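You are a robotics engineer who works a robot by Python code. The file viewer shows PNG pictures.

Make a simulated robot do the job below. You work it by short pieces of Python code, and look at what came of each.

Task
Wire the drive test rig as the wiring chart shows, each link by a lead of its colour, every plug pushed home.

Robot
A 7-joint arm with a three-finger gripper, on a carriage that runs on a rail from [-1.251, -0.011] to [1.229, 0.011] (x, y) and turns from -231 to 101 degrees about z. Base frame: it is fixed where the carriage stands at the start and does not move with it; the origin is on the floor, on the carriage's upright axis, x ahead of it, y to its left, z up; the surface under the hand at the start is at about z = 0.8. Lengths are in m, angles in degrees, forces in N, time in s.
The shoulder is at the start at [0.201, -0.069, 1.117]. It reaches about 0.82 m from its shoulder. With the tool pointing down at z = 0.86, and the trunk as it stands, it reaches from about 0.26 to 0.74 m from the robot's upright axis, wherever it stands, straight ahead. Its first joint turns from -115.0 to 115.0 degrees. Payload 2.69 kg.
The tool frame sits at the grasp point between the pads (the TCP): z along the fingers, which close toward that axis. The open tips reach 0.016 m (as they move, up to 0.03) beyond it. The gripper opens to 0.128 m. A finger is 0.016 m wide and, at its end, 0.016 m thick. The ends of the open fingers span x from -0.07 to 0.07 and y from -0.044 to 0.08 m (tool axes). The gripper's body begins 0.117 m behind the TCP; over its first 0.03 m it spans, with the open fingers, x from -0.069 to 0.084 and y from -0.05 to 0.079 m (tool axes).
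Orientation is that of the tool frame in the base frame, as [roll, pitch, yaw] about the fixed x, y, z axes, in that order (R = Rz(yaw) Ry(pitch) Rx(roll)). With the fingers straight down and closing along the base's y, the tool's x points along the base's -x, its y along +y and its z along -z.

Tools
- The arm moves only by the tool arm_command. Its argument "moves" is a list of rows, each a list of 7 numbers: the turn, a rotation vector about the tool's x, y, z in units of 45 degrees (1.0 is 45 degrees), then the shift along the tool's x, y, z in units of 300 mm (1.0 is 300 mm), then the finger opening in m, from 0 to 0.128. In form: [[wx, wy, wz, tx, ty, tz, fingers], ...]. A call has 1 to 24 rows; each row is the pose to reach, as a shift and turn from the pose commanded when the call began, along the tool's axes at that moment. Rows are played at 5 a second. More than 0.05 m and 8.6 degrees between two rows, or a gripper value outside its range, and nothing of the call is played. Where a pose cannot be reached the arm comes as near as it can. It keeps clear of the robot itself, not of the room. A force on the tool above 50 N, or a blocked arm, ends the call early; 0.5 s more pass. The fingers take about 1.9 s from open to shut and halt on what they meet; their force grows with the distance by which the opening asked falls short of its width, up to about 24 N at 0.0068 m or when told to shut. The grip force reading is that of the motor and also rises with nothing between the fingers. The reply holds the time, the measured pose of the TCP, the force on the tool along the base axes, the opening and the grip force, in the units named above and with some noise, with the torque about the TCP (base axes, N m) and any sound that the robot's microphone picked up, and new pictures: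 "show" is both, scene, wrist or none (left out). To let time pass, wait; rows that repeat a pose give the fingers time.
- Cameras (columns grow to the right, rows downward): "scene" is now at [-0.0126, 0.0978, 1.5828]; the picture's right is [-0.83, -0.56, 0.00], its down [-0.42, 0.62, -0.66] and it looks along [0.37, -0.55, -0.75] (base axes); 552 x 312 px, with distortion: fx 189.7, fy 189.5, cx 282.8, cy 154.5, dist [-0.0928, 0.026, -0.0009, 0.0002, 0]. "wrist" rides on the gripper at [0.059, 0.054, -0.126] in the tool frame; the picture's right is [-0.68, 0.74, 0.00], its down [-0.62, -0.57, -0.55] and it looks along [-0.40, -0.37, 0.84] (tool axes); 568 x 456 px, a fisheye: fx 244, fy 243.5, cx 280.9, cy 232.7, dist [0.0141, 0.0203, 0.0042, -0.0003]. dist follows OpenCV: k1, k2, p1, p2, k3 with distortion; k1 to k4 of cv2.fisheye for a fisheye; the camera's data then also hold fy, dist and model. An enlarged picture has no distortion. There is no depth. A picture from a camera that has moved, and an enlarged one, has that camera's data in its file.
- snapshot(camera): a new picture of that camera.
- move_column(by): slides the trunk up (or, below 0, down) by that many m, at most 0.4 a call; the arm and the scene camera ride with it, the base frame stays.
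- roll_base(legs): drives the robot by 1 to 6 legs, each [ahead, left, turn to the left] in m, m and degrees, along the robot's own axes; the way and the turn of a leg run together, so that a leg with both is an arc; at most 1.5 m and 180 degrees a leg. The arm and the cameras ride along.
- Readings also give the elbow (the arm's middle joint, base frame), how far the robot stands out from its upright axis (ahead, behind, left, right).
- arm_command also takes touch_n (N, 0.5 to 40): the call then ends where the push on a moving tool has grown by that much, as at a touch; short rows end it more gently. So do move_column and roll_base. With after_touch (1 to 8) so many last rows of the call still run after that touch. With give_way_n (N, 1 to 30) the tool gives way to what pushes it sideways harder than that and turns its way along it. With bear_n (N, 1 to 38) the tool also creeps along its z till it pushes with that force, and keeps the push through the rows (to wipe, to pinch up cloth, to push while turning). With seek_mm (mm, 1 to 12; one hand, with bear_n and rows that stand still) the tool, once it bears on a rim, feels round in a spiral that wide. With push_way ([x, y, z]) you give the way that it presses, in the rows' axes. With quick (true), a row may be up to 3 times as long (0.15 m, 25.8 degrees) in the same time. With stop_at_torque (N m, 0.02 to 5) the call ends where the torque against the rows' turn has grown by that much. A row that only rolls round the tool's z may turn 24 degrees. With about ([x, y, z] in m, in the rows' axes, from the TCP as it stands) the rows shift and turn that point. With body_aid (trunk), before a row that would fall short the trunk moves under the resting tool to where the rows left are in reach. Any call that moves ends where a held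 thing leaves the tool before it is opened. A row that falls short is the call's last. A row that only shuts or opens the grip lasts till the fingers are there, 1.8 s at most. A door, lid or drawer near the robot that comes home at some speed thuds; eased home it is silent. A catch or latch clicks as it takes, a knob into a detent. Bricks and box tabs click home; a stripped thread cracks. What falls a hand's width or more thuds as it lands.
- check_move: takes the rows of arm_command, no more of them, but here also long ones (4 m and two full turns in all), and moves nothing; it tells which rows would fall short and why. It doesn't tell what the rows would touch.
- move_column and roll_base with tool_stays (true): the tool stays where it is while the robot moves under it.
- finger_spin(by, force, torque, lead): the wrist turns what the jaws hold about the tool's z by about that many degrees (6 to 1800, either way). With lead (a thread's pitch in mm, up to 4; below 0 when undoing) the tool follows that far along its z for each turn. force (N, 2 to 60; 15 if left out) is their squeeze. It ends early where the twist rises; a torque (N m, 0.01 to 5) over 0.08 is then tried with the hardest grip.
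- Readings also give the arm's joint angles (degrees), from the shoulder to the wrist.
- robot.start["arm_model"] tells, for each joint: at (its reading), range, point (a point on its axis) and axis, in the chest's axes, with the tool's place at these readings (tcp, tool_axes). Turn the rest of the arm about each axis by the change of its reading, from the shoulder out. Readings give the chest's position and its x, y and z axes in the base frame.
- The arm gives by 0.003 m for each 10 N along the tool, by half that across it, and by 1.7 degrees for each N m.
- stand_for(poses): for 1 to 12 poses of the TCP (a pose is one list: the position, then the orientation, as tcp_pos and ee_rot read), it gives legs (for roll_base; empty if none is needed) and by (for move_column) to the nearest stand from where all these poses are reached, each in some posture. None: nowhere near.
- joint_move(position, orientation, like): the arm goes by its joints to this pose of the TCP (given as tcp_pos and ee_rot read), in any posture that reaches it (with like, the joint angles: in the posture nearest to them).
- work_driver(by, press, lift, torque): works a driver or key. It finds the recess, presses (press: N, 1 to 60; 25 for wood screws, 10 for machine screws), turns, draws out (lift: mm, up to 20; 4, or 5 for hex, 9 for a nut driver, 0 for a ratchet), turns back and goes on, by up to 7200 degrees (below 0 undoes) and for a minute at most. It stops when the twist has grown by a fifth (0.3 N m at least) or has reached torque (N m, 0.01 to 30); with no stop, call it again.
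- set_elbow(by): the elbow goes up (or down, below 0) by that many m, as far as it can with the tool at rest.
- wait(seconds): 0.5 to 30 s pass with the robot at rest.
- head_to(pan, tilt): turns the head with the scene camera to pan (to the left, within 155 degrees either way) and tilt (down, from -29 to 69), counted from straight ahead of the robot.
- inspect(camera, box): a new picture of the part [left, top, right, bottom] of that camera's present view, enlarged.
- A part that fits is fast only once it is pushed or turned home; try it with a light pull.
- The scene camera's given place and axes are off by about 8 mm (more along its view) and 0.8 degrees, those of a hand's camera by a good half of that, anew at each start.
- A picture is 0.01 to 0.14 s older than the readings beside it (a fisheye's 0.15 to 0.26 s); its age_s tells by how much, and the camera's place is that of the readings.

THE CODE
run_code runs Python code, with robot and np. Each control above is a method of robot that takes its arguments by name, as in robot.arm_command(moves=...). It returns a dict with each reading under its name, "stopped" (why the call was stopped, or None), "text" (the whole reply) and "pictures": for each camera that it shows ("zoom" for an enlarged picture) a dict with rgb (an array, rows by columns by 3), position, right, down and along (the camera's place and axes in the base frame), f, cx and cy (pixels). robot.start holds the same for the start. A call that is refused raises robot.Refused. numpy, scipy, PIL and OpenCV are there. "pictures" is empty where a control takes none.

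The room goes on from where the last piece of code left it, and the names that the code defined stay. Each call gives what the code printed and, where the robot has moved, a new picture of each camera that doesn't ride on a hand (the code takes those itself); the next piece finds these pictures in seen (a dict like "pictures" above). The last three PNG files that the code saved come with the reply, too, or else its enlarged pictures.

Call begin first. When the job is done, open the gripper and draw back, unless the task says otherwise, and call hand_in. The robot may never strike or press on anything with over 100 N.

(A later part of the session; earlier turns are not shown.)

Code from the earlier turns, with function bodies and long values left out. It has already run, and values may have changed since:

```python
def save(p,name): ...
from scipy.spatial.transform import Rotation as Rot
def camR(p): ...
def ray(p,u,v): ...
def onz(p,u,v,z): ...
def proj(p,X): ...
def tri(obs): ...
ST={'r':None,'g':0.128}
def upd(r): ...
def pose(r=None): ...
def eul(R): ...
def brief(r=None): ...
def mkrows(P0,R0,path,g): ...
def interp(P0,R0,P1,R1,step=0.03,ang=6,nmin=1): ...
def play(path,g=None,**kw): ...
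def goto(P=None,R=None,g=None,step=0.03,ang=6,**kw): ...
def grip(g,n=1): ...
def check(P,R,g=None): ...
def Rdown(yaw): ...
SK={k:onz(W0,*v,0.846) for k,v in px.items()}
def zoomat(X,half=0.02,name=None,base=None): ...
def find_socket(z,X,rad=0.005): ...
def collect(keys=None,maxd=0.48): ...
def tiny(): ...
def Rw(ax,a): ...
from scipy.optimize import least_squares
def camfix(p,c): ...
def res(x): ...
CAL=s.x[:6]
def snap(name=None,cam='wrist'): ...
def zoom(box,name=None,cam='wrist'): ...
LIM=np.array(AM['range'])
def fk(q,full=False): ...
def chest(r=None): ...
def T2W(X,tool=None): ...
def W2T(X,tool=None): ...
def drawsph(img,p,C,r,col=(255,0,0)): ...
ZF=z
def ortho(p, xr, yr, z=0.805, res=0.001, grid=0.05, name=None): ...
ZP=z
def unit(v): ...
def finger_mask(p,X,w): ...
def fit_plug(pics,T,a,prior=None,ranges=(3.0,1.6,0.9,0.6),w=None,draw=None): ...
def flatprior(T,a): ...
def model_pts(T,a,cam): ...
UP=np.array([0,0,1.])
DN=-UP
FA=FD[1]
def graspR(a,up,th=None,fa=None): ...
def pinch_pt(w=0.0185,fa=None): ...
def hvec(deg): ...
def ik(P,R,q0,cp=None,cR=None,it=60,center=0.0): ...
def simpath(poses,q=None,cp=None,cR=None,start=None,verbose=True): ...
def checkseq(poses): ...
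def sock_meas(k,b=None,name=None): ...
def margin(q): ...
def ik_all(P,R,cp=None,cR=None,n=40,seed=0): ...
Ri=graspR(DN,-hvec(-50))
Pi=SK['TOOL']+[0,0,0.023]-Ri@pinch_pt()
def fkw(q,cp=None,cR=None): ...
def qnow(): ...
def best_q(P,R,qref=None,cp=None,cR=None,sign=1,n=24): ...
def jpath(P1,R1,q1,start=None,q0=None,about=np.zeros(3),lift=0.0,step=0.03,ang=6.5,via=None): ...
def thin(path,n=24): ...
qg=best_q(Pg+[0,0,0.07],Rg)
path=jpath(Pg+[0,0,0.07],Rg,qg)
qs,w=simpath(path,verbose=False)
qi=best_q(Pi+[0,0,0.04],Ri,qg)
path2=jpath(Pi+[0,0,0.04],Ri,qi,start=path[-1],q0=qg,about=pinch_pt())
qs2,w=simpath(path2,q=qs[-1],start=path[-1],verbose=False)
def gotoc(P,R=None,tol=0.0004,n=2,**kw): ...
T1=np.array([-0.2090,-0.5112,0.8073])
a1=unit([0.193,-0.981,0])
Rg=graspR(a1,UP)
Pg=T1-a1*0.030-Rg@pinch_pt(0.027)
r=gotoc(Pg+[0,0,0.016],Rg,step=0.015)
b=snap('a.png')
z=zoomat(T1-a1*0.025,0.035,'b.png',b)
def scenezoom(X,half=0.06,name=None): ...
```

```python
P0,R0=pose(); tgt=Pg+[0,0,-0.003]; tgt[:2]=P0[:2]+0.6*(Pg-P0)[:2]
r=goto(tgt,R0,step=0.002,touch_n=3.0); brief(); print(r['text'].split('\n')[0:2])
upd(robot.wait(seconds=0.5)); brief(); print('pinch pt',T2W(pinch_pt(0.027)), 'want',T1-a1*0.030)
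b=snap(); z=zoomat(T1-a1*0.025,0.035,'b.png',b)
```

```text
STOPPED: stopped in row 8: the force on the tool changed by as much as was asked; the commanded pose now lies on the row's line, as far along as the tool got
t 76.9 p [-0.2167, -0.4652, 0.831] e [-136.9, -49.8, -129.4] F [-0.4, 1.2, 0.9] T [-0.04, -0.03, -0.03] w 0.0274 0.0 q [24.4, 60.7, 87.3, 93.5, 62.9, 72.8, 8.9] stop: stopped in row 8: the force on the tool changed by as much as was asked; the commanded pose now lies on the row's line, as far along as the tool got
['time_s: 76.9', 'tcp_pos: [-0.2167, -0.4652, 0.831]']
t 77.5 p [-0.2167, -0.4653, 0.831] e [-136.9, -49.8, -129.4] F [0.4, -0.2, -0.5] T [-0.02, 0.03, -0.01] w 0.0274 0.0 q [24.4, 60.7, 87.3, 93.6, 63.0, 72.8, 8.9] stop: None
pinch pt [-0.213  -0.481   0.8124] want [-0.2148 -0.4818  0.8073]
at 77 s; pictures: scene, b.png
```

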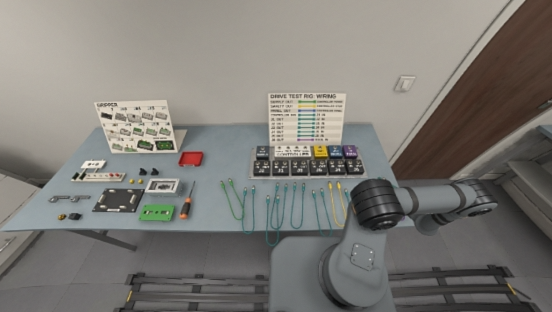

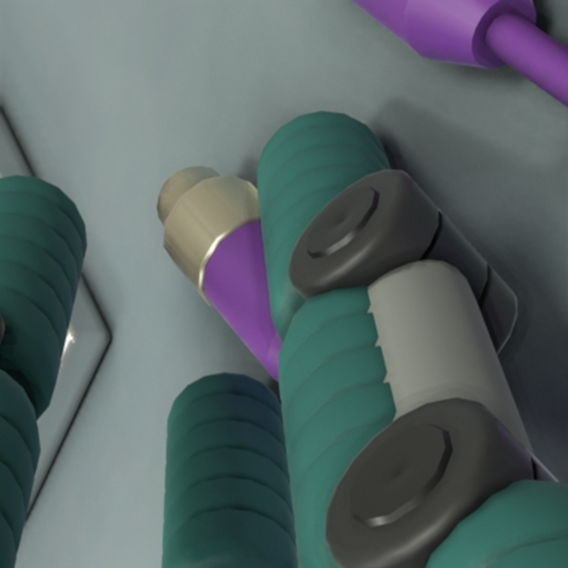

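```python
def shift(d,n=1,hold=0,g=None,**kw):
    P0,R0=pose(); d=np.array(d,float); g=ST['g'] if g is None else g
    path=[(P0+d*k/n,R0) for k in range(1,n+1)]; path+=path[-1:]*hold
    ST['g']=g
    return upd(robot.arm_command(moves=mkrows(P0,R0,path,g),**kw))
def force(s=0.6):
    r=upd(robot.wait(seconds=s)); return np.array(r['force']),np.array(r['torque'])
F0,_=force(1.0); print(F0)
for i in range(7):
    shift([-0.0005 if i<3 else 0,0,-0.001]); F,Tq=force(); print(pose()[0],F,Tq,ST['r']['ee_rot'])
    if F[2]-F0[2]>3: break
b=snap(); z=zoomat(T1-a1*0.025,0.035,'b.png',b); print('pinch pt',T2W(pinch_pt(0.027)), 'want',T1-a1*0.030)
```

```text
[ 0.  -0.6  0.3]
[-0.2187 -0.4655  0.8309] [-1.1 -0.3  3. ] [-0.06 -0.03  0.01] [-136.6, -49.9, -129.5]
[-0.2189 -0.4655  0.8309] [1.8 0.4 3.7] [-0.04 -0.03  0.01] [-136.5, -49.8, -129.6]
pinch pt [-0.2151 -0.4812  0.8123] want [-0.2148 -0.4818  0.8073]
at 80 s; pictures: scene, b.png
```

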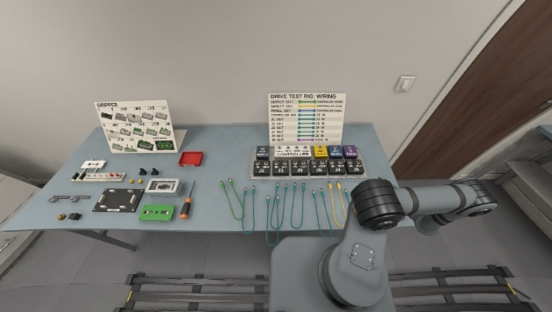

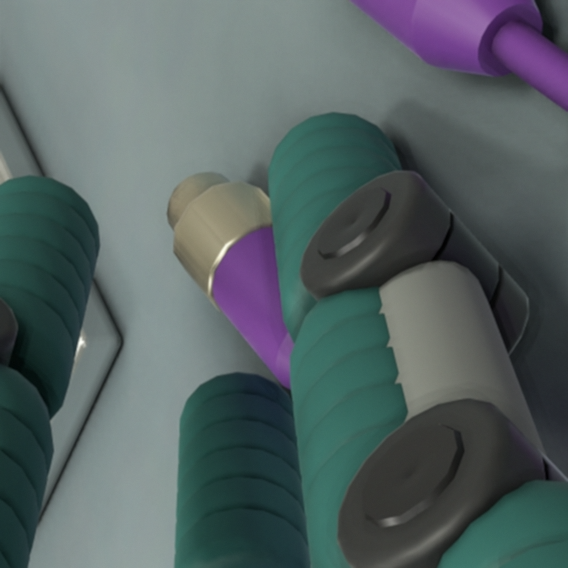

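```python
Tf,af,inf=fit_plug([z],T1,a1,flatprior); print(Tf,af,inf)
FB=np.array([FA,np.cross(UP,FA),UP])   # rows: toward A, sideways, along the fingers
def rel(T,a,tool=None,w=None):
    tool=tool or pose(); w=ST['r']['gripper_width'] if w is None else w
    Tt=W2T(T,tool); at=a@tool[1]; c=pinch_pt(w); s=(Tt-c)@at; off=FB@(Tt-at*s-c); ab=FB@at
    return 'pinch %.1f mm from tip, axis offset (A,side,z) %s mm, theta %.1f, side angle %.1f'%(s*1e3,np.round(off*1e3,1),np.degrees(np.arctan2(ab[0],ab[2])),np.degrees(np.arcsin(ab[1])))
print(rel(Tf,af))
P0,R0=pose()
r=shift([0,0,-0.001],g=0.019,hold=1); brief()
r=shift([0,0,-0.001],g=0.0,hold=3); brief()
F,Tq=force(); brief()
b=snap(); z=zoomat(T1-a1*0.025,0.035,'b.png',b)
Tf,af,inf=fit_plug([z],Tf,af,flatprior,draw='b.png'); print(Tf,af,inf); print(rel(Tf,af))
```

```text
[-0.2085 -0.5105  0.8074] [ 0.1903 -0.9817  0.0056] {'n': 45, 'inl': 43, 'med': 0.016}
pinch 30.0 mm from tip, axis offset (A,side,z) [-4.4 -0.9  2.4] mm, theta 28.2, side angle 0.5
t 81.1 p [-0.2191, -0.467, 0.8286] e [-136.6, -49.5, -129.5] F [-0.6, 0.8, 2.4] T [-0.03, -0.03, 0.02] w 0.0188 2.9 q [24.8, 60.2, 87.7, 92.9, 62.9, 72.7, 9.5] stop: None
t 82.0 p [-0.2187, -0.4668, 0.8283] e [-137.0, -50.0, -129.3] F [-0.8, -0.8, 3.2] T [-0.08, 0.0, -0.06] w 0.0184 20.9 q [24.5, 60.6, 87.8, 93.0, 63.1, 72.8, 8.6] stop: None
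t 82.6 p [-0.2187, -0.4668, 0.8283] e [-137.0, -50.0, -129.3] F [-0.3, -0.5, 3.1] T [-0.05, -0.01, -0.03] w 0.0184 21.2 q [24.5, 60.6, 87.8, 93.0, 63.1, 72.8, 8.6] stop: None
[-0.2086 -0.5133  0.8077] [ 0.1908 -0.9815  0.014 ] {'n': 40, 'inl': 39, 'med': 0.011}
pinch 30.4 mm from tip, axis offset (A,side,z) [-3.8 -0.5  2.1] mm, theta 28.8, side angle 0.4
at 83 s; pictures: scene, b.png
```

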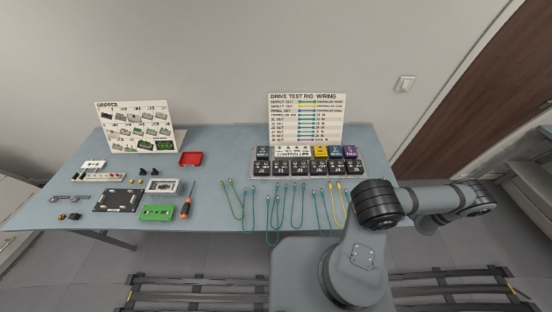

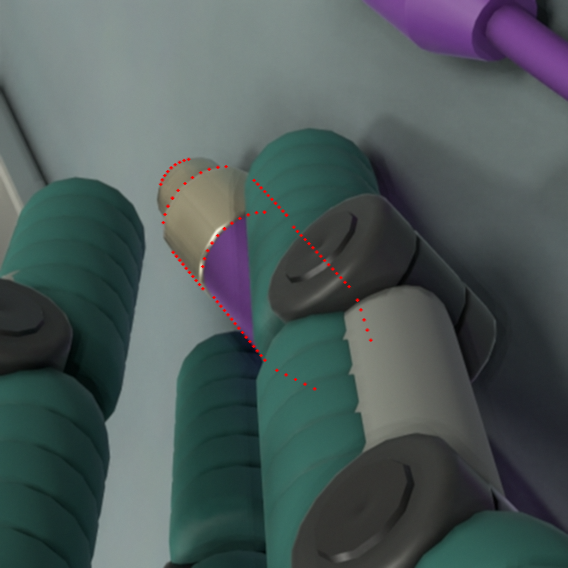

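```python
HOLD={'T':W2T(Tf),'a':af@pose()[1]}
def handprior(tool,off=-0.0005,sig=0.0005,sa=0.02):
    def pr(T,a):
        Tt=W2T(T,tool); at=a@tool[1]; c=pinch_pt(); s=(Tt-c)@at
        return [(FB[1]@(Tt-at*s-c)-off)/sig,(FB[1]@at)/sa]
    return pr
def inhand(name='b.png',b=None,free=False):
    tool=pose(); T=T2W(HOLD['T']); a=tool[1]@HOLD['a']
    z=zoomat(T-a*0.018,0.028,None,b)
    T,a,inf=fit_plug([z],T,a,None if free else handprior(tool),draw=name)
    print(rel(T,a),inf); 
    HOLD['T']=W2T(T); HOLD['a']=a@tool[1]; HOLD['z']=z
    return T,a,inf
r=shift([0,0,0.03],n=6); force(); brief()
b=snap('a.png'); T,a,_=inhand('b.png',b); print(T,a)
print(rel(*fit_plug([HOLD['z']],T,a)[:2]))
```

```text
t 85.2 p [-0.219, -0.4665, 0.8566] e [-137.2, -49.8, -129.3] F [-0.2, 0.8, 0.7] T [0.0, 0.01, 0.04] w 0.0184 20.4 q [23.2, 62.1, 82.0, 98.2, 62.7, 72.7, 9.3] stop: None
pinch 29.6 mm from tip, axis offset (A,side,z) [-2.2 -0.6  1.2] mm, theta 28.7, side angle -0.5 {'n': 42, 'inl': 42, 'med': 0.015}
[-0.2086 -0.512   0.8376] [ 0.2031 -0.9791  0.0075]
pinch 31.7 mm from tip, axis offset (A,side,z) [-3.6 -2.   2. ] mm, theta 29.2, side angle -0.0
at 85 s; pictures: scene, a.png, b.png
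```

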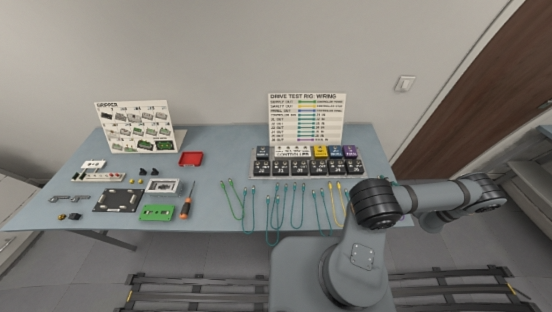

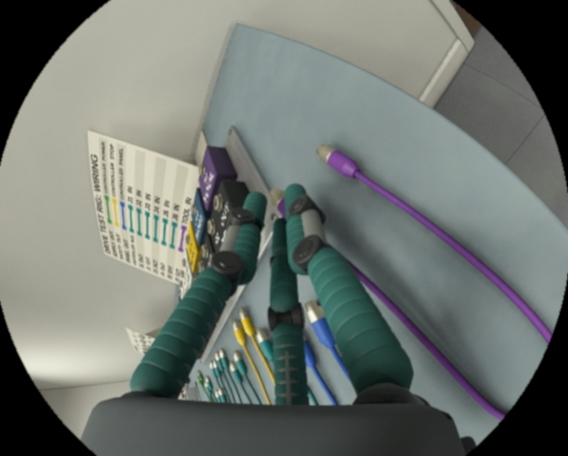

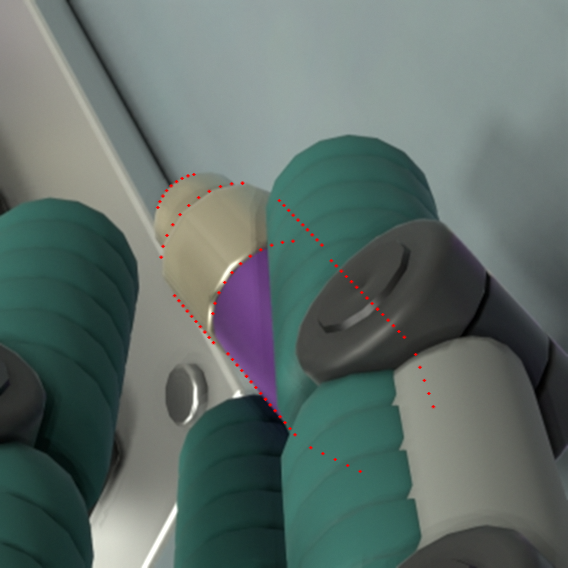

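```python
def alignR(R,at,aw=DN):
    a=R@at; ax=np.cross(a,aw); s=np.linalg.norm(ax)
    return R if s<1e-9 else Rot.from_rotvec(ax/s*np.arctan2(s,a@aw)).as_matrix()@R
shift([0,0,0.05],n=4)
Ri=alignR(graspR(DN,-hvec(-50)),HOLD['a']); Pi=SK['TOOL']+[0,0,0.035]-Ri@HOLD['T']
qi=best_q(Pi,Ri); print(qi)
path2=jpath(Pi,Ri,qi,about=HOLD['T'],lift=0.03,step=0.02,ang=5); print(len(path2),checkseq(thin(path2)))
h=len(path2)//2
play(path2[:h]); force(); brief(); b=snap('a.png'); inhand('b.png',b)
scenezoom([-0.18,-0.52,0.85],0.25,'c.png')
```

```text
[ 16.4809  19.015   63.1711  71.6815  26.447   53.6015 -89.2727]
39 would fall short: row 22, 23, 24 (row 22: joint 7 at its end (1 is at the shoulder); short by 0.003 m and 68.0 degrees; another posture of the arm reaches the last pose; with body_aid the robot looks for a place from which the rows are in reach)
t 91.9 p [-0.1832, -0.583, 0.9505] e [141.2, -27.3, 9.0] F [-0.1, 0.4, -0.3] T [0.01, 0.01, 0.0] w 0.0184 20.6 q [15.8, 44.2, 64.0, 79.7, 34.7, 71.6, -28.3] stop: None
pinch 31.5 mm from tip, axis offset (A,side,z) [-2.6 -0.4  1.5] mm, theta 29.5, side angle 0.6 {'n': 47, 'inl': 47, 'med': 0.014}
at 94 s; pictures: scene, a.png, b.png, c.png
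```

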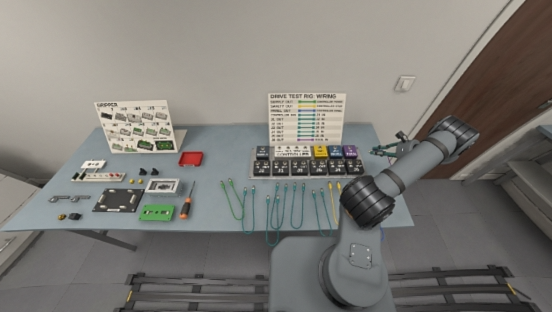

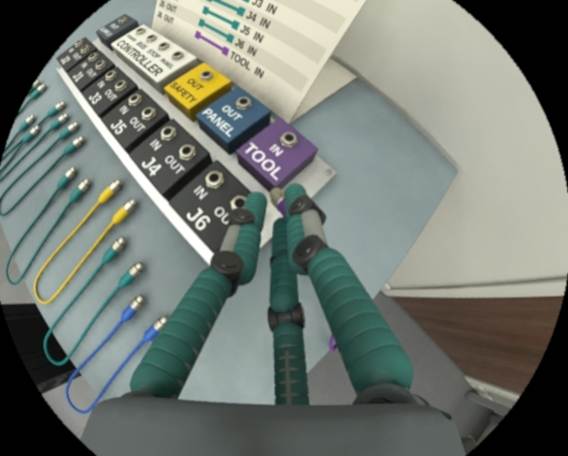

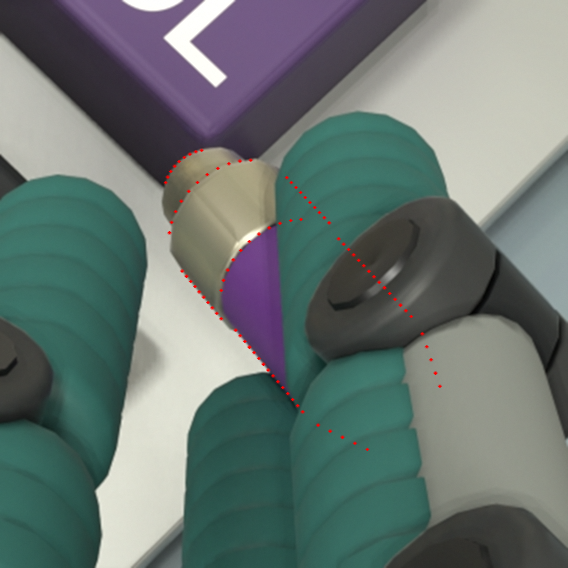

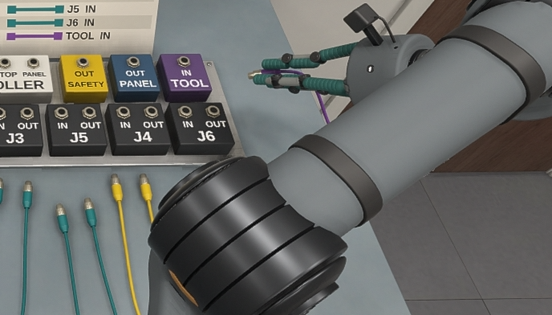

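```python
z=zoom([290,280,400,400],'a.png'); print(onz(b,333,343,0.805))
scenezoom([-0.27,-0.42,0.82],0.2,'b.png')
qi=best_q(Pi,Ri); print(qi)
path3=jpath(Pi,Ri,qi,about=HOLD['T'],lift=0.0,step=0.02,ang=5); print(len(path3),checkseq(thin(path3)))
qs,w=simpath(path3,verbose=False); print(np.round(qs[::3]),w)
print(checkseq([(Pi,Ri)]))
```

```text
[-0.3191 -0.5594  0.805 ]
[ 11.5651  25.4659  64.1327  69.3284  24.7028  55.712  -89.8292]
20 every row is in reach
[[ 15.  43.  64.  78.  34.  71. -31.]
 [ 14.  41.  64.  75.  32.  70. -39.]
 [ 13.  39.  64.  73.  29.  68. -48.]
 [ 12.  37.  65.  70.  27.  67. -57.]
 [ 10.  35.  65.  69.  25.  64. -66.]
 [  9.  33.  65.  67.  24.  62. -76.]
 [  7.  32.  65.  66.  23.  59. -87.]] 0.000159073323500421
every row is in reach
at 99 s; pictures: scene, a.png, b.png
```

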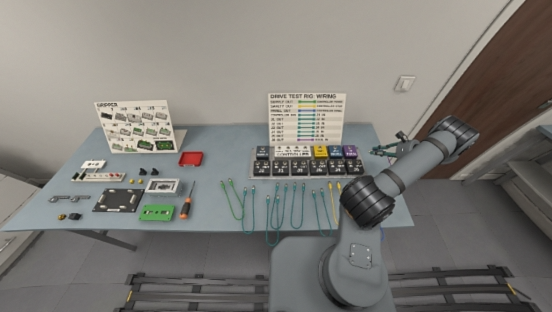

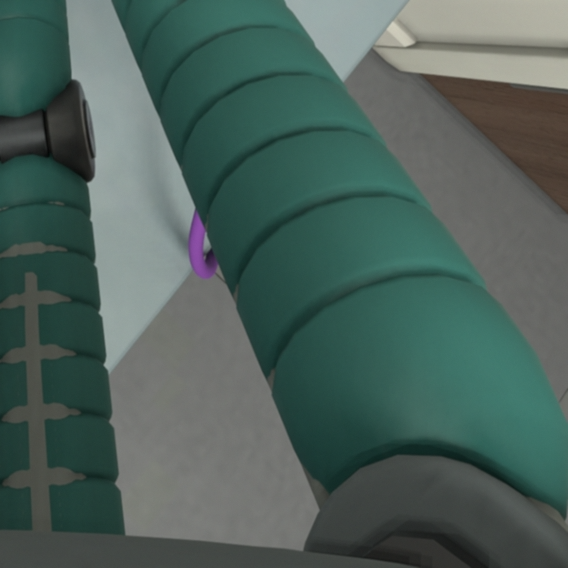

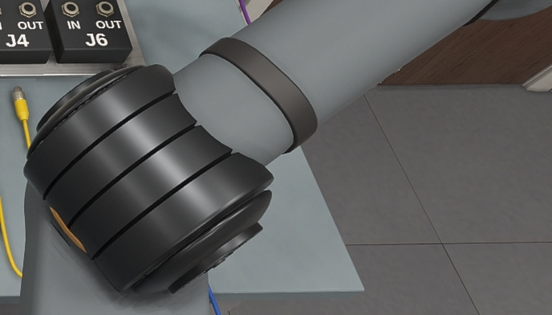

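```python
play(path3); force(); brief(); b=snap('a.png'); T,a,_=inhand('b.png',b); print(T,a)
scenezoom([-0.18,-0.56,0.85],0.2,'c.png')
for k in ('TOOL','PANEL','SAFETY','J6OUT','J6IN','J4OUT'):
    m=sock_meas(k,b); print(k,None if m is None else (m-SK[k])*1000)
```

```text
t 103.9 p [-0.1088, -0.6825, 0.9293] e [164.1, 24.4, 96.6] F [-0.1, 0.1, 0.1] T [0.01, -0.02, 0.01] w 0.0184 21.0 q [6.6, 31.9, 65.0, 67.2, 23.3, 57.7, -90.8] stop: None
pinch 29.2 mm from tip, axis offset (A,side,z) [-3.2 -0.4  1.8] mm, theta 29.5, side angle 0.7 {'n': 39, 'inl': 39, 'med': 0.012}
[-0.0958 -0.6981  0.8831] [ 0.0084  0.0224 -0.9997]
TOOL [-0.3332  0.4323  0.0448]
PANEL [-0.6876  0.62    0.0855]
SAFETY [-1.0259  0.609   0.0205]
J6OUT [-0.7304  0.3293  0.0905]
J6IN [-0.8772  0.3531  0.0848]
J4OUT [-1.0888  0.3177  0.1555]
at 107 s; pictures: scene, a.png, b.png, c.png
```

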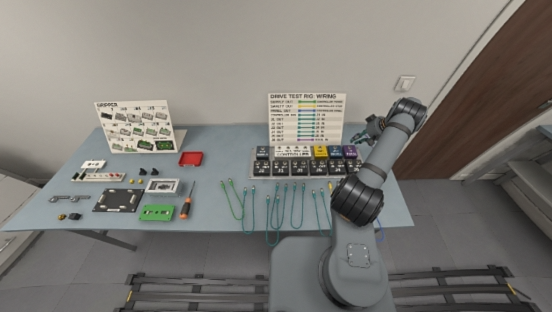

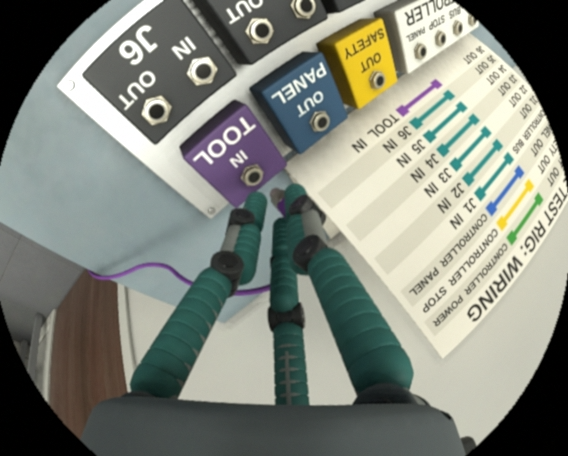

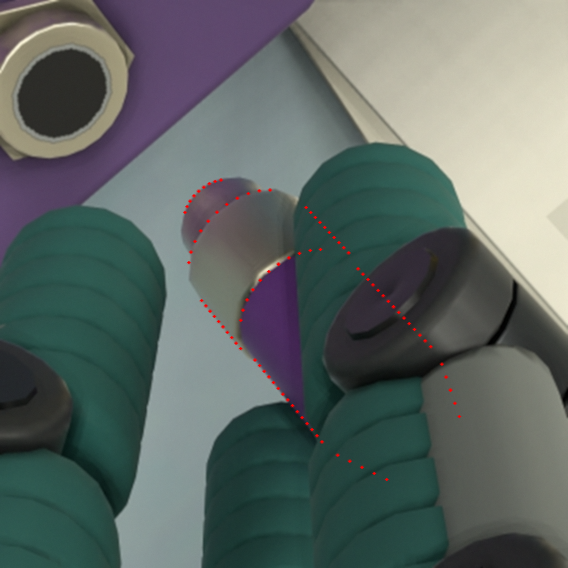

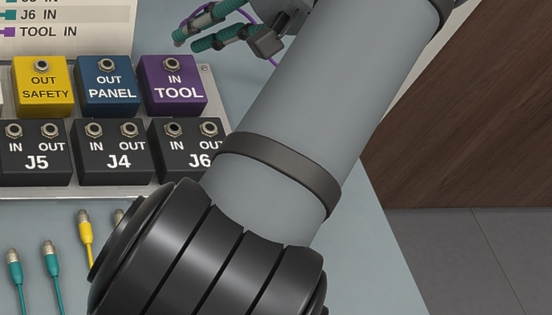

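```python
def camtool(p): 
    return W2T(p['position'],p['tool']), p['tool'][1].T@camR(p)
for p in (ZF,ZP,HOLD['z'],b):
    c,Rc=camtool(p); print(c*1000,Rot.from_matrix(Rc).as_euler('xyz',degrees=True))
for i in range(3):
    force(); brief(); b=snap(); c,Rc=camtool(b); print(c*1000,Rot.from_matrix(Rc).as_euler('xyz',degrees=True)); inhand('b.png',b)
```

```text
[  62.0424   55.9054 -132.27  ] [-33.6974   0.0249 132.4029]
[  61.3611   57.5068 -131.8714] [-33.6655  -0.1157 132.3662]
[  60.6992   56.8571 -133.0614] [-33.6923  -0.1234 132.2158]
[  60.7405   56.832  -132.9738] [-33.6906  -0.1236 132.2112]
t 111.1 p [-0.1088, -0.6826, 0.9293] e [164.1, 24.4, 96.6] F [0.0, 1.2, -0.3] T [0.03, 0.0, -0.02] w 0.0184 20.7 q [6.6, 31.9, 65.0, 67.2, 23.3, 57.7, -90.8] stop: None
[  60.7897   56.8792 -133.0978] [-33.6906  -0.1227 132.2128]
pinch 29.2 mm from tip, axis offset (A,side,z) [-3.1 -0.4  1.8] mm, theta 29.4, side angle 0.7 {'n': 39, 'inl': 39, 'med': 0.011}
t 112.8 p [-0.1088, -0.6826, 0.9293] e [164.1, 24.4, 96.6] F [0.1, 0.8, -0.1] T [0.0, 0.0, -0.04] w 0.0184 20.5 q [6.6, 31.9, 65.0, 67.2, 23.3, 57.7, -90.8] stop: None
[  60.7897   56.8792 -133.0978] [-33.6906  -0.1227 132.2128]
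pinch 29.2 mm from tip, axis offset (A,side,z) [-3.1 -0.4  1.8] mm, theta 29.4, side angle 0.8 {'n': 39, 'inl': 39, 'med': 0.012}
t 114.5 p [-0.1088, -0.6826, 0.9293] e [164.1, 24.4, 96.6] F [-0.5, 0.8, 0.1] T [0.01, 0.02, -0.01] w 0.0184 20.2 q [6.6, 31.9, 65.0, 67.2, 23.3, 57.7, -90.8] stop: None
[  60.7893   56.8791 -133.0979] [-33.6868  -0.1254 132.2109]
pinch 29.4 mm from tip, axis offset (A,side,z) [-3.2 -0.4  1.8] mm, theta 29.4, side angle 0.8 {'n': 39, 'inl': 39, 'med': 0.014}
at 115 s; pictures: scene, b.png
```

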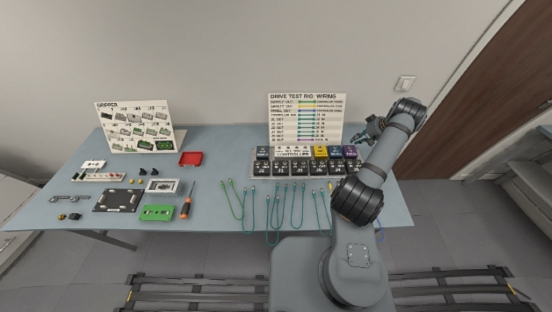

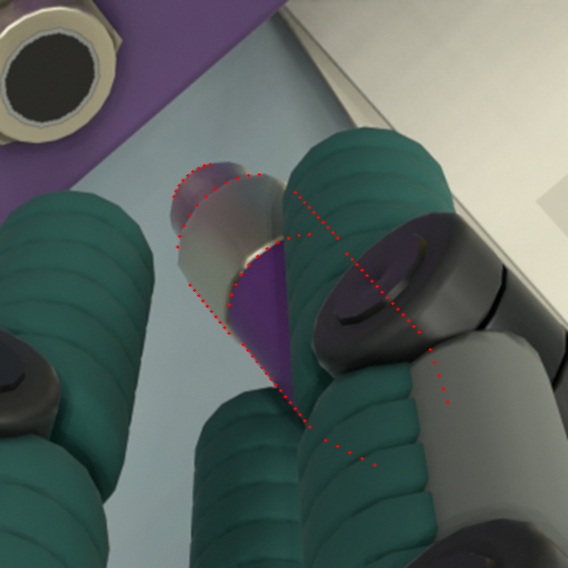

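```python
CTp,CTR=camtool(ZF)
def tool_of(p):
    R=camR(p)@CTR.T; return np.array(p['position'])-R@CTp,R
def snap(name=None,cam='wrist'):
    p=robot.snapshot(camera=cam)['pictures'][cam]
    if cam=='wrist': p=camfix(p,CAL); p['tool']=tool_of(p); ST['b']=p
    p['w']=ST['r']['gripper_width']
    if name: save(p,name)
    return p
def zoom(box,name=None,cam='wrist'):
    p=robot.inspect(camera=cam,box=[int(round(b)) for b in box])['pictures']['zoom']
    if cam=='wrist': p=camfix(p,CAL); p['tool']=tool_of(p)
    p['w']=ST['r']['gripper_width']
    if name: save(p,name)
    return p
SIDE={'off':0.0}
def inhand(name='b.png',b=None,free=False,quiet=False):
    b=b or snap(); tool=b['tool']; T=T2W(HOLD['T'],tool); a=tool[1]@HOLD['a']
    z=zoomat(T-a*0.018,0.028,None,b)
    T,a,inf=fit_plug([z],T,a,None if free else handprior(tool,SIDE['off']),draw=name)
    if not quiet: print(rel(T,a,tool),inf)
    HOLD['T']=W2T(T,tool); HOLD['a']=a@tool[1]; HOLD['z']=z
    return T,a,inf
USED=set()
def register(k,b,nmax=4,quiet=False):
    cand=[]
    for kk,X in SK.items():
        if kk in USED: continue
        u,v=proj(b,X)[0]
        if np.hypot(u-281,v-233)>225 or v>385 or v<18 or not finger_mask(b,np.array([X]),b['w'])[0]: continue
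        cand.append((np.linalg.norm(X-SK[k]),kk))
    cand.sort(); obs=[]
    for _,kk in cand[:nmax+3]:
        z=zoomat(SK[kk],0.015,None,b); f=find_socket(z,SK[kk])
        if f: obs.append((kk,ray(z,*f[1])))
        if len(obs)>=nmax: break
    def rs(x):
        out=[]
        for kk,(o,d) in obs:
            d=Rot.from_rotvec(x[3:]).apply(d); e=SK[kk]-(o+x[:3]); out.extend((e-d*(e@d))/(0.00005 if kk==k else 0.00015))
        return np.r_[out,x[:3]/0.0015,x[3:]/0.002]
    s=least_squares(rs,np.zeros(6),x_scale=1e-3); o=b['position']
    X=o+Rot.from_rotvec(s.x[3:]).inv().apply(SK[k]-(o+s.x[:3]))
    if not quiet: print('reg',[o_[0] for o_ in obs],'d',np.round((X-SK[k])*1e3,2),'res',np.round(np.abs(rs(s.x)).max(),1))
    return X
def move_rel(d,dR=None,about=None,b=None,n=1,hold=0,**kw):
    P0,R0=pose(); R1=R0 if dR is None else dR@R0
    ab=np.zeros(3) if about is None else about
    P1=P0+R0@ab+np.array(d)-R1@ab
    path=interp(P0,R0,P1,R1,0.02,5,n); path+=path[-1:]*hold
    return upd(robot.arm_command(moves=mkrows(P0,R0,path,ST['g']),**kw))
def aim(k,h,X=None,rot=True,quiet=False):
    b=snap(); T,a,inf=inhand('b.png',b,quiet=quiet); X=register(k,b,quiet=quiet) if X is None else X
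    e=X+[0,0,h]-T; print('tip error mm',np.round(-e*1e3,2),'tilt',np.round(np.degrees(a[:2]),1))
    return e,a,X,T
e,a,X,T=aim('TOOL',0.008)
move_rel(e,alignR(np.eye(3),a),HOLD['T'],n=3); force(); brief()
e,a,X,T=aim('TOOL',0.008)
for i in range(3):
    move_rel(e); force(); print(pose()[0]); e,a,X,T=aim('TOOL',0.008,X,quiet=True)
```

```text
pinch 29.6 mm from tip, axis offset (A,side,z) [-1.7  0.   0.9] mm, theta 28.9, side angle 0.8 {'n': 45, 'inl': 45, 'med': 0.01}
reg ['TOOL', 'PANEL', 'J6OUT', 'J6IN'] d [-0.26  0.17 -0.22] res 1.8
tip error mm [ 4.44  1.22 28.31] tilt [0.8 0.9]
t 122.3 p [-0.1131, -0.6805, 0.9009] e [165.2, 25.1, 97.1] F [-0.1, -0.1, -0.5] T [0.02, -0.05, 0.01] w 0.0184 20.5 q [6.3, 32.7, 68.9, 66.4, 26.5, 54.3, -93.7] stop: None
pinch 29.5 mm from tip, axis offset (A,side,z) [-1.6  0.   0.9] mm, theta 28.9, side angle 0.9 {'n': 46, 'inl': 46, 'med': 0.016}
reg ['PANEL', 'J6OUT', 'J6IN', 'J4OUT'] d [-1.25  1.27 -0.12] res 0.9
tip error mm [ 0.2   1.17 -0.27] tilt [0.2 0.3]
[-0.1149 -0.6811  0.9023]
tip error mm [ 1.09 -0.15  1.79] tilt [0.4 0.3]
[-0.114  -0.6807  0.9007]
tip error mm [-0.29  0.19 -0.93] tilt [0.4 0.3]
[-0.1147 -0.6839  0.9015]
tip error mm [-1.94 -2.21 -0.11] tilt [0.3 0.2]
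at 127 s; pictures: scene, b.png
```

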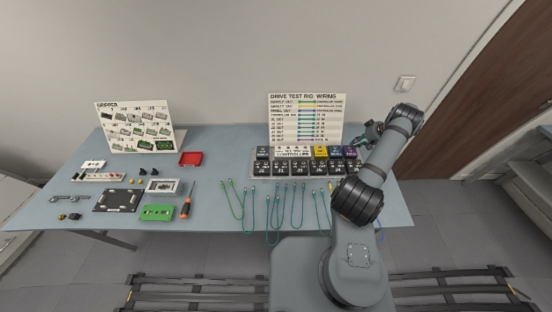

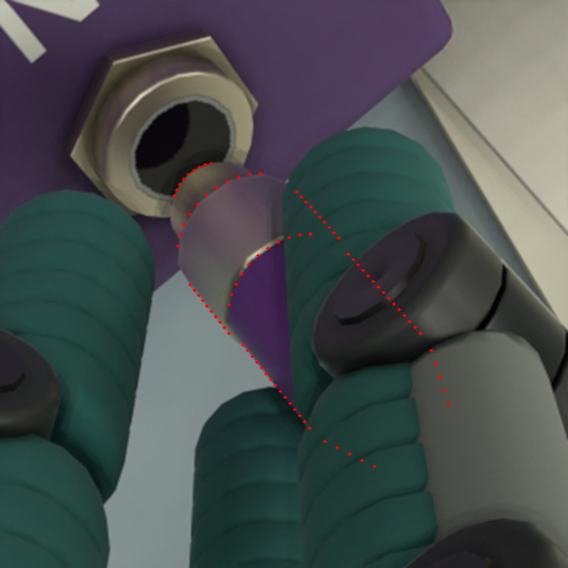

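```python
for i in range(6):
    e,a,X,T=aim('TOOL',0.008,quiet=True); print('   reg d',np.round((X-SK['TOOL'])*1e3,2),'tcp',pose()[0],ST['r']['joint angles'])
    if i<5: move_rel(e); force(0.5)
```

```text
tip error mm [-0.94 -0.92 -0.44] tilt [0.3 0.3]
   reg d [-2.26 -0.01  0.22] tcp [-0.1147 -0.6839  0.9015] [6.7, 32.1, 69.3, 65.5, 26.1, 54.6, -93.2]
tip error mm [ 0.17  0.06 -0.55] tilt [0.4 0.2]
   reg d [0.09 1.15 0.38] tcp [-0.1128 -0.6825  0.9014] [6.5, 32.4, 69.1, 66.0, 26.4, 54.4, -93.4]
tip error mm [ 0.11 -0.02  0.23] tilt [0.4 0.2]
   reg d [-1.83  0.89 -0.15] tcp [-0.1142 -0.6809  0.9024] [6.5, 32.4, 69.0, 66.1, 26.3, 54.4, -93.4]
tip error mm [0.1  0.03 0.22] tilt [0.4 0.3]
   reg d [-1.83  0.77 -0.12] tcp [-0.1142 -0.6809  0.9024] [6.5, 32.4, 69.0, 66.1, 26.3, 54.4, -93.4]
tip error mm [ 0.09 -0.    0.22] tilt [0.4 0.3]
   reg d [-1.8   0.79 -0.14] tcp [-0.1142 -0.6809  0.9024] [6.5, 32.4, 69.0, 66.1, 26.3, 54.4, -93.4]
tip error mm [ 0.08 -0.    0.23] tilt [0.4 0.2]
   reg d [-1.79  0.79 -0.14] tcp [-0.1141 -0.6809  0.9024] [6.5, 32.4, 69.0, 66.1, 26.3, 54.4, -93.4]
at 132 s; pictures: scene, b.png
```

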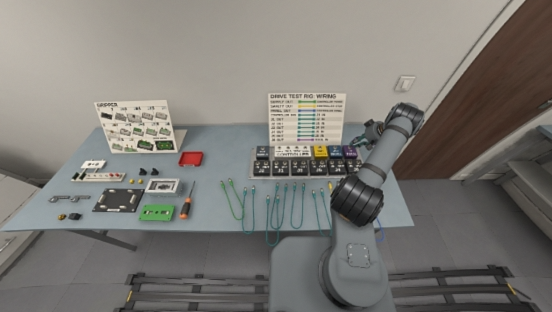

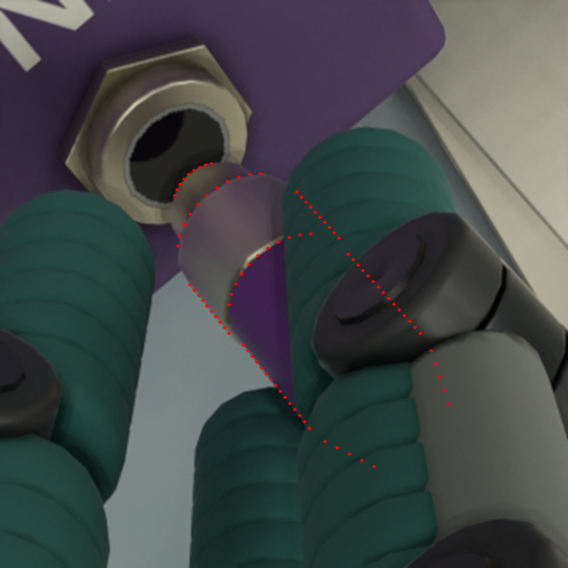

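```python
r=move_rel([0,0,-0.0165],n=22,touch_n=4.0); print(r['text'].split('\n')[0]); brief(); force(); brief()
e,a,X,T=aim('TOOL',0.0)
```

```text
time_s: 135.4
t 135.4 p [-0.1138, -0.681, 0.8922] e [165.1, 25.1, 97.0] F [-0.1, 0.3, 1.5] T [-0.01, -0.01, -0.01] w 0.0184 20.0 q [6.5, 32.4, 70.4, 65.5, 27.1, 53.7, -94.0] stop: stopped in row 16: the force on the tool changed by as much as was asked; the commanded pose now lies on the row's line, as far along as the tool got
t 136.0 p [-0.1138, -0.681, 0.8922] e [165.1, 25.1, 97.0] F [0.2, 0.0, 0.3] T [-0.02, -0.01, -0.02] w 0.0184 20.0 q [6.5, 32.4, 70.4, 65.5, 27.1, 53.7, -93.9] stop: None
pinch 29.3 mm from tip, axis offset (A,side,z) [-1.4  0.1  0.8] mm, theta 29.0, side angle 1.6 {'n': 46, 'inl': 45, 'med': 0.024}
reg ['PANEL', 'J6OUT', 'J6IN', 'J4OUT'] d [-0.56  0.23  0.5 ] res 0.8
tip error mm [ 0.44  0.75 -1.09] tilt [0.8 0.7]
at 136 s; pictures: scene, b.png
```

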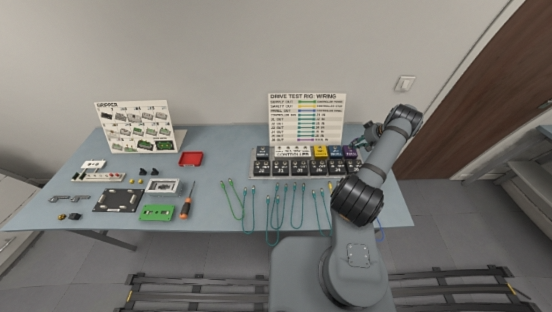

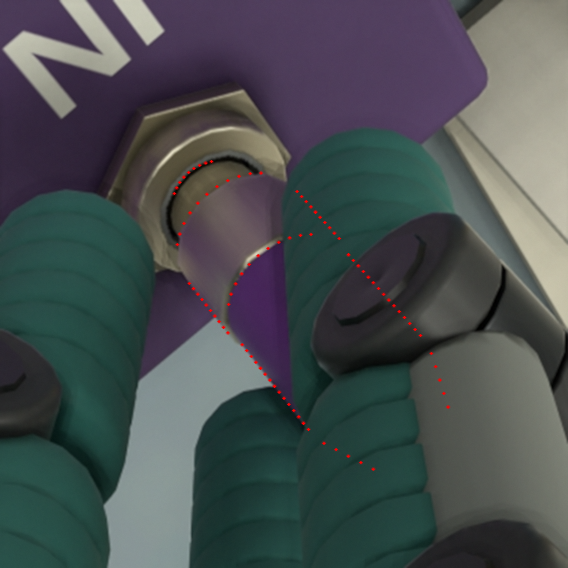

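```python
move_rel([-0.0003,-0.0005,0]); 
for i in range(4):
    r=move_rel([0,0,-0.001],hold=3); print(r['force'],r['torque'],r['tcp_pos'],r['gripper_width'],[l for l in r['text'].split('\n') if 'sound' in l or 'click' in l])
    if r['force'][2]>8: break
e,a,X,T=aim('TOOL',0.0)
```

```text
[0.0, 2.9, 1.2] [0.1, -0.06, 0.04] [-0.1139, -0.6812, 0.8922] 0.0184 []
[0.4, 3.4, 2.6] [0.05, -0.05, 0.04] [-0.1139, -0.6812, 0.8921] 0.0184 []
[-0.5, 2.7, 4.9] [0.03, -0.11, 0.02] [-0.1139, -0.6812, 0.8918] 0.0184 []
[0.3, 2.2, 5.0] [0.03, -0.08, 0.06] [-0.1139, -0.6812, 0.8917] 0.0184 []
pinch 29.3 mm from tip, axis offset (A,side,z) [-1.4  0.1  0.8] mm, theta 28.9, side angle 1.2 {'n': 45, 'inl': 44, 'med': 0.016}
reg ['PANEL', 'J6OUT', 'J6IN', 'J4OUT'] d [-0.75  0.94  0.63] res 0.7
tip error mm [ 0.41  0.4  -1.46] tilt [0.8 0.4]
at 140 s; pictures: scene, b.png
```

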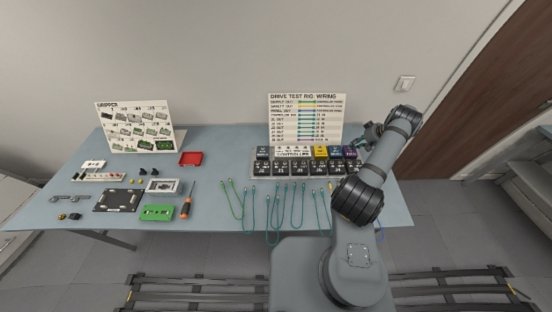

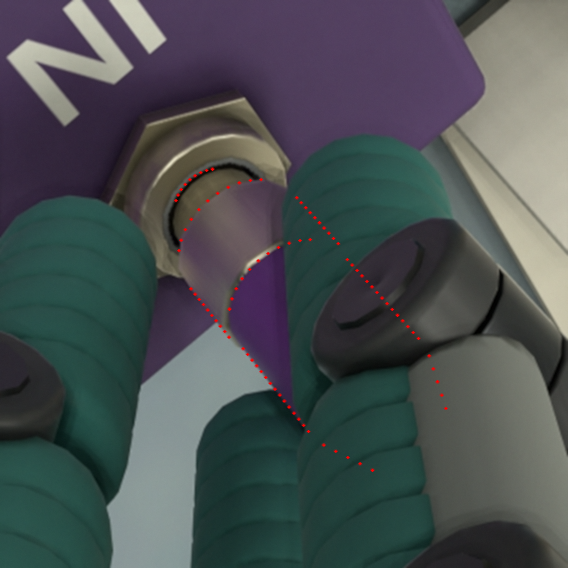

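```python
def step(d,hold=3,**kw):
    r=move_rel(d,hold=hold,**kw); print(np.array(d)*1e3,'F',r['force'],'T',r['torque'],r['tcp_pos'],r['gripper_width'],[l for l in r['text'].split('\n') if 'sound' in l or 'click' in l or 'heard' in l],r['stopped'] or ''); return r
step([0,0,0.002]); step([0,0.001,0]); 
for i in range(5):
    r=step([0,0,-0.001])
    if r['force'][2]>8: break
e,a,X,T=aim('TOOL',0.0)
```

```text
[0. 0. 2.] F [-0.1, 2.2, 2.3] T [0.09, -0.07, 0.05] [-0.1138, -0.6813, 0.8918] 0.0184 [] 
[0. 1. 0.] F [-0.1, 0.1, 2.1] T [-0.05, -0.07, 0.02] [-0.1138, -0.6812, 0.8918] 0.0184 [] 
[ 0.  0. -1.] F [0.1, -0.2, 4.3] T [-0.07, -0.1, 0.01] [-0.1138, -0.6811, 0.8917] 0.0184 [] 
[ 0.  0. -1.] F [0.2, 1.0, 6.2] T [-0.1, -0.13, 0.01] [-0.1138, -0.6815, 0.8926] 0.0184 [] 
[ 0.  0. -1.] F [0.4, 0.3, 8.5] T [-0.12, -0.11, 0.02] [-0.1138, -0.6814, 0.8923] 0.0184 [] 
pinch 29.4 mm from tip, axis offset (A,side,z) [-1.4  0.1  0.7] mm, theta 28.0, side angle 0.5 {'n': 47, 'inl': 45, 'med': 0.03}
reg ['PANEL', 'J6OUT', 'J6IN', 'J4OUT'] d [-1.53  0.93  0.71] res 1.0
tip error mm [ 0.43 -0.16 -2.07] tilt [ 0.9 -1. ]
at 145 s; pictures: scene, b.png
```

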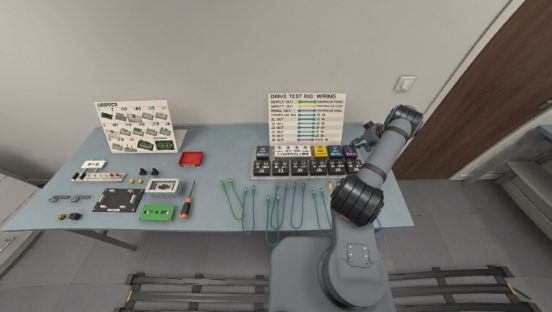

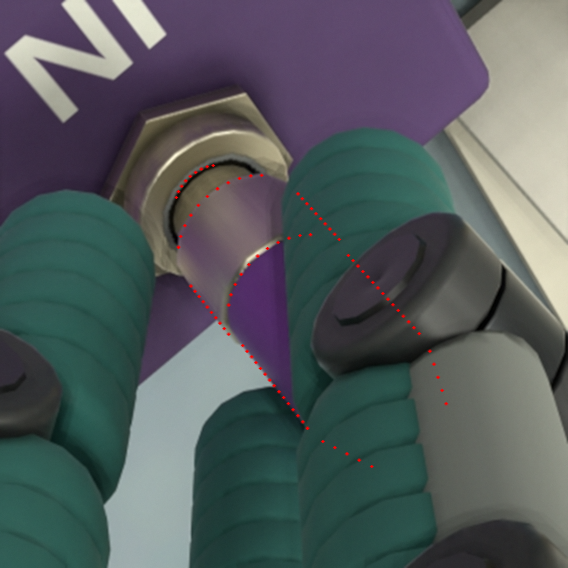

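```python
for i in range(7):
    r=step([0,0,-0.0012])
    if r['force'][2]>18: break
print(r['text'])
e,a,X,T=aim('TOOL',0.0)
```

```text
[ 0.   0.  -1.2] F [0.8, -0.1, 8.1] T [-0.1, -0.16, 0.0] [-0.1136, -0.6808, 0.8887] 0.0184 [] 
[ 0.   0.  -1.2] F [0.3, 0.5, 11.2] T [-0.12, -0.17, 0.03] [-0.1138, -0.682, 0.8894] 0.0184 [] 
[ 0.   0.  -1.2] F [0.9, -0.7, 10.3] T [-0.18, -0.22, 0.02] [-0.1138, -0.6819, 0.8891] 0.0184 [] 
[ 0.   0.  -1.2] F [0.3, 0.1, 9.2] T [-0.09, -0.15, 0.03] [-0.1139, -0.6813, 0.8873] 0.0184 ['heard: snap'] 
[ 0.   0.  -1.2] F [1.2, 0.1, 8.8] T [-0.1, -0.2, 0.06] [-0.1135, -0.6816, 0.8853] 0.0184 [] 
[ 0.   0.  -1.2] F [0.7, 0.5, 11.7] T [-0.14, -0.18, 0.0] [-0.1134, -0.6815, 0.885] 0.0184 [] 
[ 0.   0.  -1.2] F [1.7, 0.5, 11.3] T [-0.17, -0.2, 0.01] [-0.1134, -0.6815, 0.885] 0.0184 [] 
time_s: 151.4
tcp_pos: [-0.1134, -0.6815, 0.885]
ee_rot: [164.7, 25.7, 96.8]
force: [1.7, 0.5, 11.3]
mean force: [1.03, 0.77, 11.72]
torque: [-0.17, -0.2, 0.01]
gripper_width: 0.0184
gripper_force: 20.5
joint angles: [6.8, 32.3, 71.9, 64.7, 28.3, 53.4, -95.1]
elbow: [-0.0847, -0.4308, 1.2732]
joints allow a turn about the tool's z of: [260.0, -80.0]
trunk travel left (down, up): [-0.834, 0.156]
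robot x, y, heading: [0.1212, 0.0013, -90.5]
stands out: [0.72, 0.219, 1.321, 1.583]
chest position: [0.1211, 0.0025, 1.2175]
chest axes: [[-0.0113, -0.9999, 0.0014], [0.9999, -0.0113, -0.0005], [0.0005, 0.0014, 1.0]]
head pan, tilt: [0.1, 51.9]
pinch 30.1 mm from tip, axis offset (A,side,z) [-1.5 -0.1  0.7] mm, theta 24.0, side angle -2.1 {'n': 40, 'inl': 38, 'med': 0.027}
reg ['PANEL', 'J6OUT', 'J6IN', 'J4OUT'] d [-0.83  1.88  0.26] res 1.3
tip error mm [ 0.49 -2.93 -8.1 ] tilt [ 1.4 -6. ]
at 151 s; pictures: scene, b.png
```

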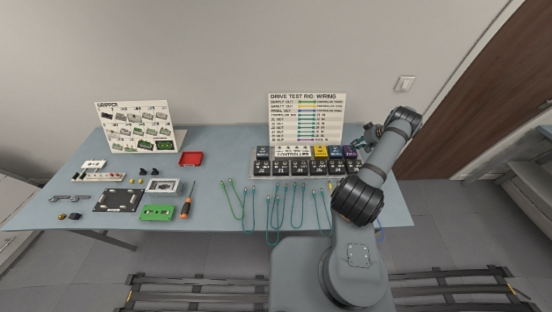

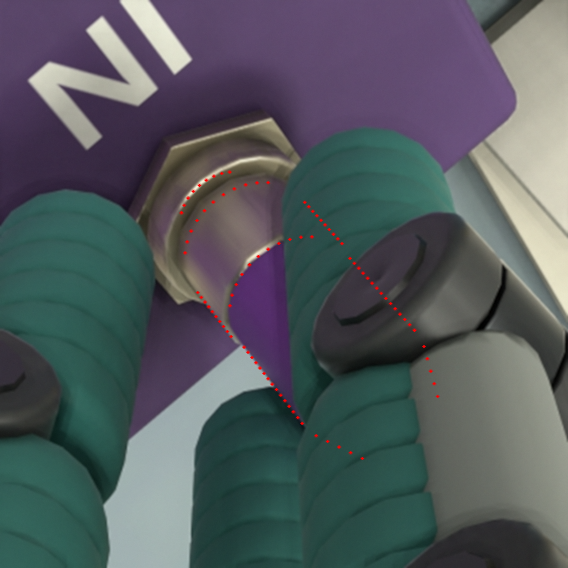

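```python
step([0,0,-0.0015]); 
for i in range(6):
    r=step([0,0,0.0015])
    if r['mean force'][2]<-2.0: break
step([0,0,-0.001])
grip(0.034); brief()
hI=hvec(-50)
r=move_rel(-hI*0.025+UP*0.02,n=4,touch_n=5); brief()
r=move_rel(-hI*0.03+UP*0.06,n=4); brief(); force()
USED.add('TOOL')
b=snap('a.png'); zoomat(SK['TOOL']+[0,0,0.015],0.04,'b.png',b)
```

```text
[ 0.   0.  -1.5] F [2.8, 1.8, 14.5] T [-0.15, -0.29, 0.05] [-0.1136, -0.6815, 0.8849] 0.0184 [] 
[0.  0.  1.5] F [1.3, 2.8, 13.8] T [-0.16, -0.23, 0.05] [-0.1135, -0.6815, 0.8849] 0.0184 [] 
[0.  0.  1.5] F [1.0, 1.3, 10.2] T [-0.14, -0.18, 0.04] [-0.1134, -0.6815, 0.885] 0.0184 [] 
[0.  0.  1.5] F [2.2, 0.0, 8.3] T [-0.17, -0.11, 0.01] [-0.1134, -0.6816, 0.885] 0.0184 [] 
[0.  0.  1.5] F [1.7, 0.0, 4.8] T [-0.12, -0.05, 0.01] [-0.1134, -0.6816, 0.8851] 0.0184 [] 
[0.  0.  1.5] F [0.2, 0.0, 3.1] T [-0.07, -0.06, 0.02] [-0.1132, -0.6817, 0.8851] 0.0184 [] 
[0.  0.  1.5] F [1.5, -0.5, 0.1] T [-0.05, -0.08, -0.01] [-0.1133, -0.6817, 0.8852] 0.0184 [] 
[ 0.  0. -1.] F [2.6, 0.3, 0.1] T [0.01, -0.07, 0.02] [-0.1133, -0.6817, 0.8852] 0.0184 [] 
t 159.4 p [-0.1146, -0.6828, 0.8851] e [165.0, 25.1, 97.2] F [-1.1, -0.3, -0.2] T [0.0, 0.04, -0.02] w 0.034 0.1 q [7.0, 31.9, 71.6, 64.6, 27.4, 53.6, -94.3] stop: None
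t 161.3 p [-0.1311, -0.664, 0.9069] e [165.0, 25.1, 97.1] F [-0.7, 0.4, 1.1] T [0.01, 0.04, -0.01] w 0.034 0.0 q [7.3, 34.5, 67.4, 68.8, 26.3, 55.1, -96.8] stop: None
t 162.7 p [-0.1491, -0.6401, 0.9655] e [165.0, 25.1, 97.1] F [-1.3, 0.0, 0.1] T [0.05, -0.02, 0.02] w 0.034 0.1 q [8.9, 36.2, 58.0, 73.8, 21.4, 60.9, -97.2] stop: None
at 163 s; pictures: scene, a.png, b.png
```

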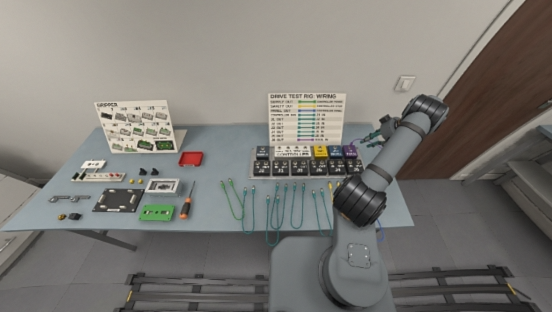

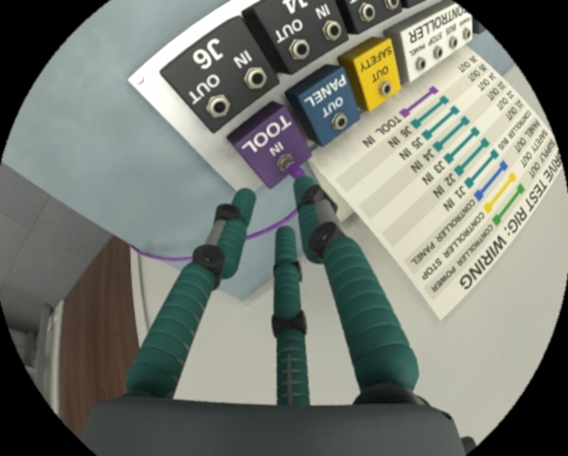

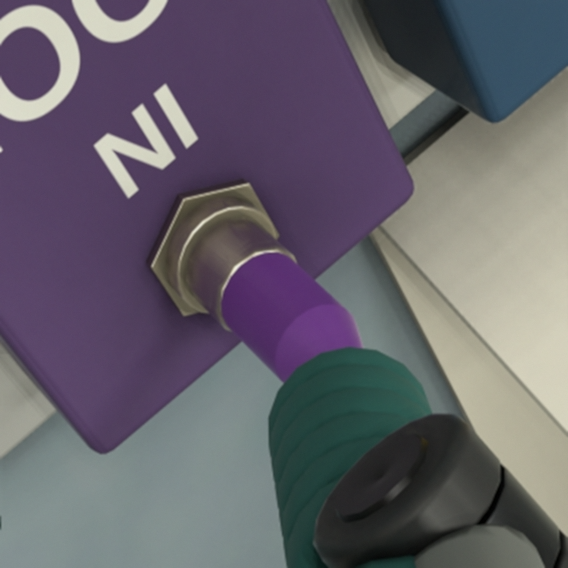

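```python
def jgo(P,R,qref=None,about=np.zeros(3),lift=0.0,step=0.03,ang=6.5,sign=1,chk=True):
    P=np.array(P,float); q=best_q(P,R,qref,sign=sign)
    if q is None: print('no IK'); return None
    path=jpath(P,R,q,about=about,lift=lift,step=step,ang=ang)
    qs,w=simpath(path,verbose=False)
    print('jgo n',len(path),'q',np.round(qs[-1]),'err',round(w,4),'min margin',round(min(margin(x) for x in qs)))
    if w>0.003: print('not played'); return None
    return play(path)
move_rel([0,0.02,0.06],n=3)
jgo([-0.27,-0.60,1.06],Rw([1,0,0],15)@Rdown(110)); force(); brief()
b=snap('a.png'); ortho(b,(-0.45,0.1),(-0.85,-0.25),name='b.png')
```

```text
no IK
t 165.1 p [-0.1495, -0.6213, 1.0254] e [164.9, 25.0, 97.1] F [0.0, -0.9, -0.6] T [-0.01, 0.02, 0.02] w 0.034 0.0 q [9.4, 37.3, 48.3, 78.6, 17.2, 66.7, -96.8] stop: None
at 165 s; pictures: scene, a.png, b.png
```

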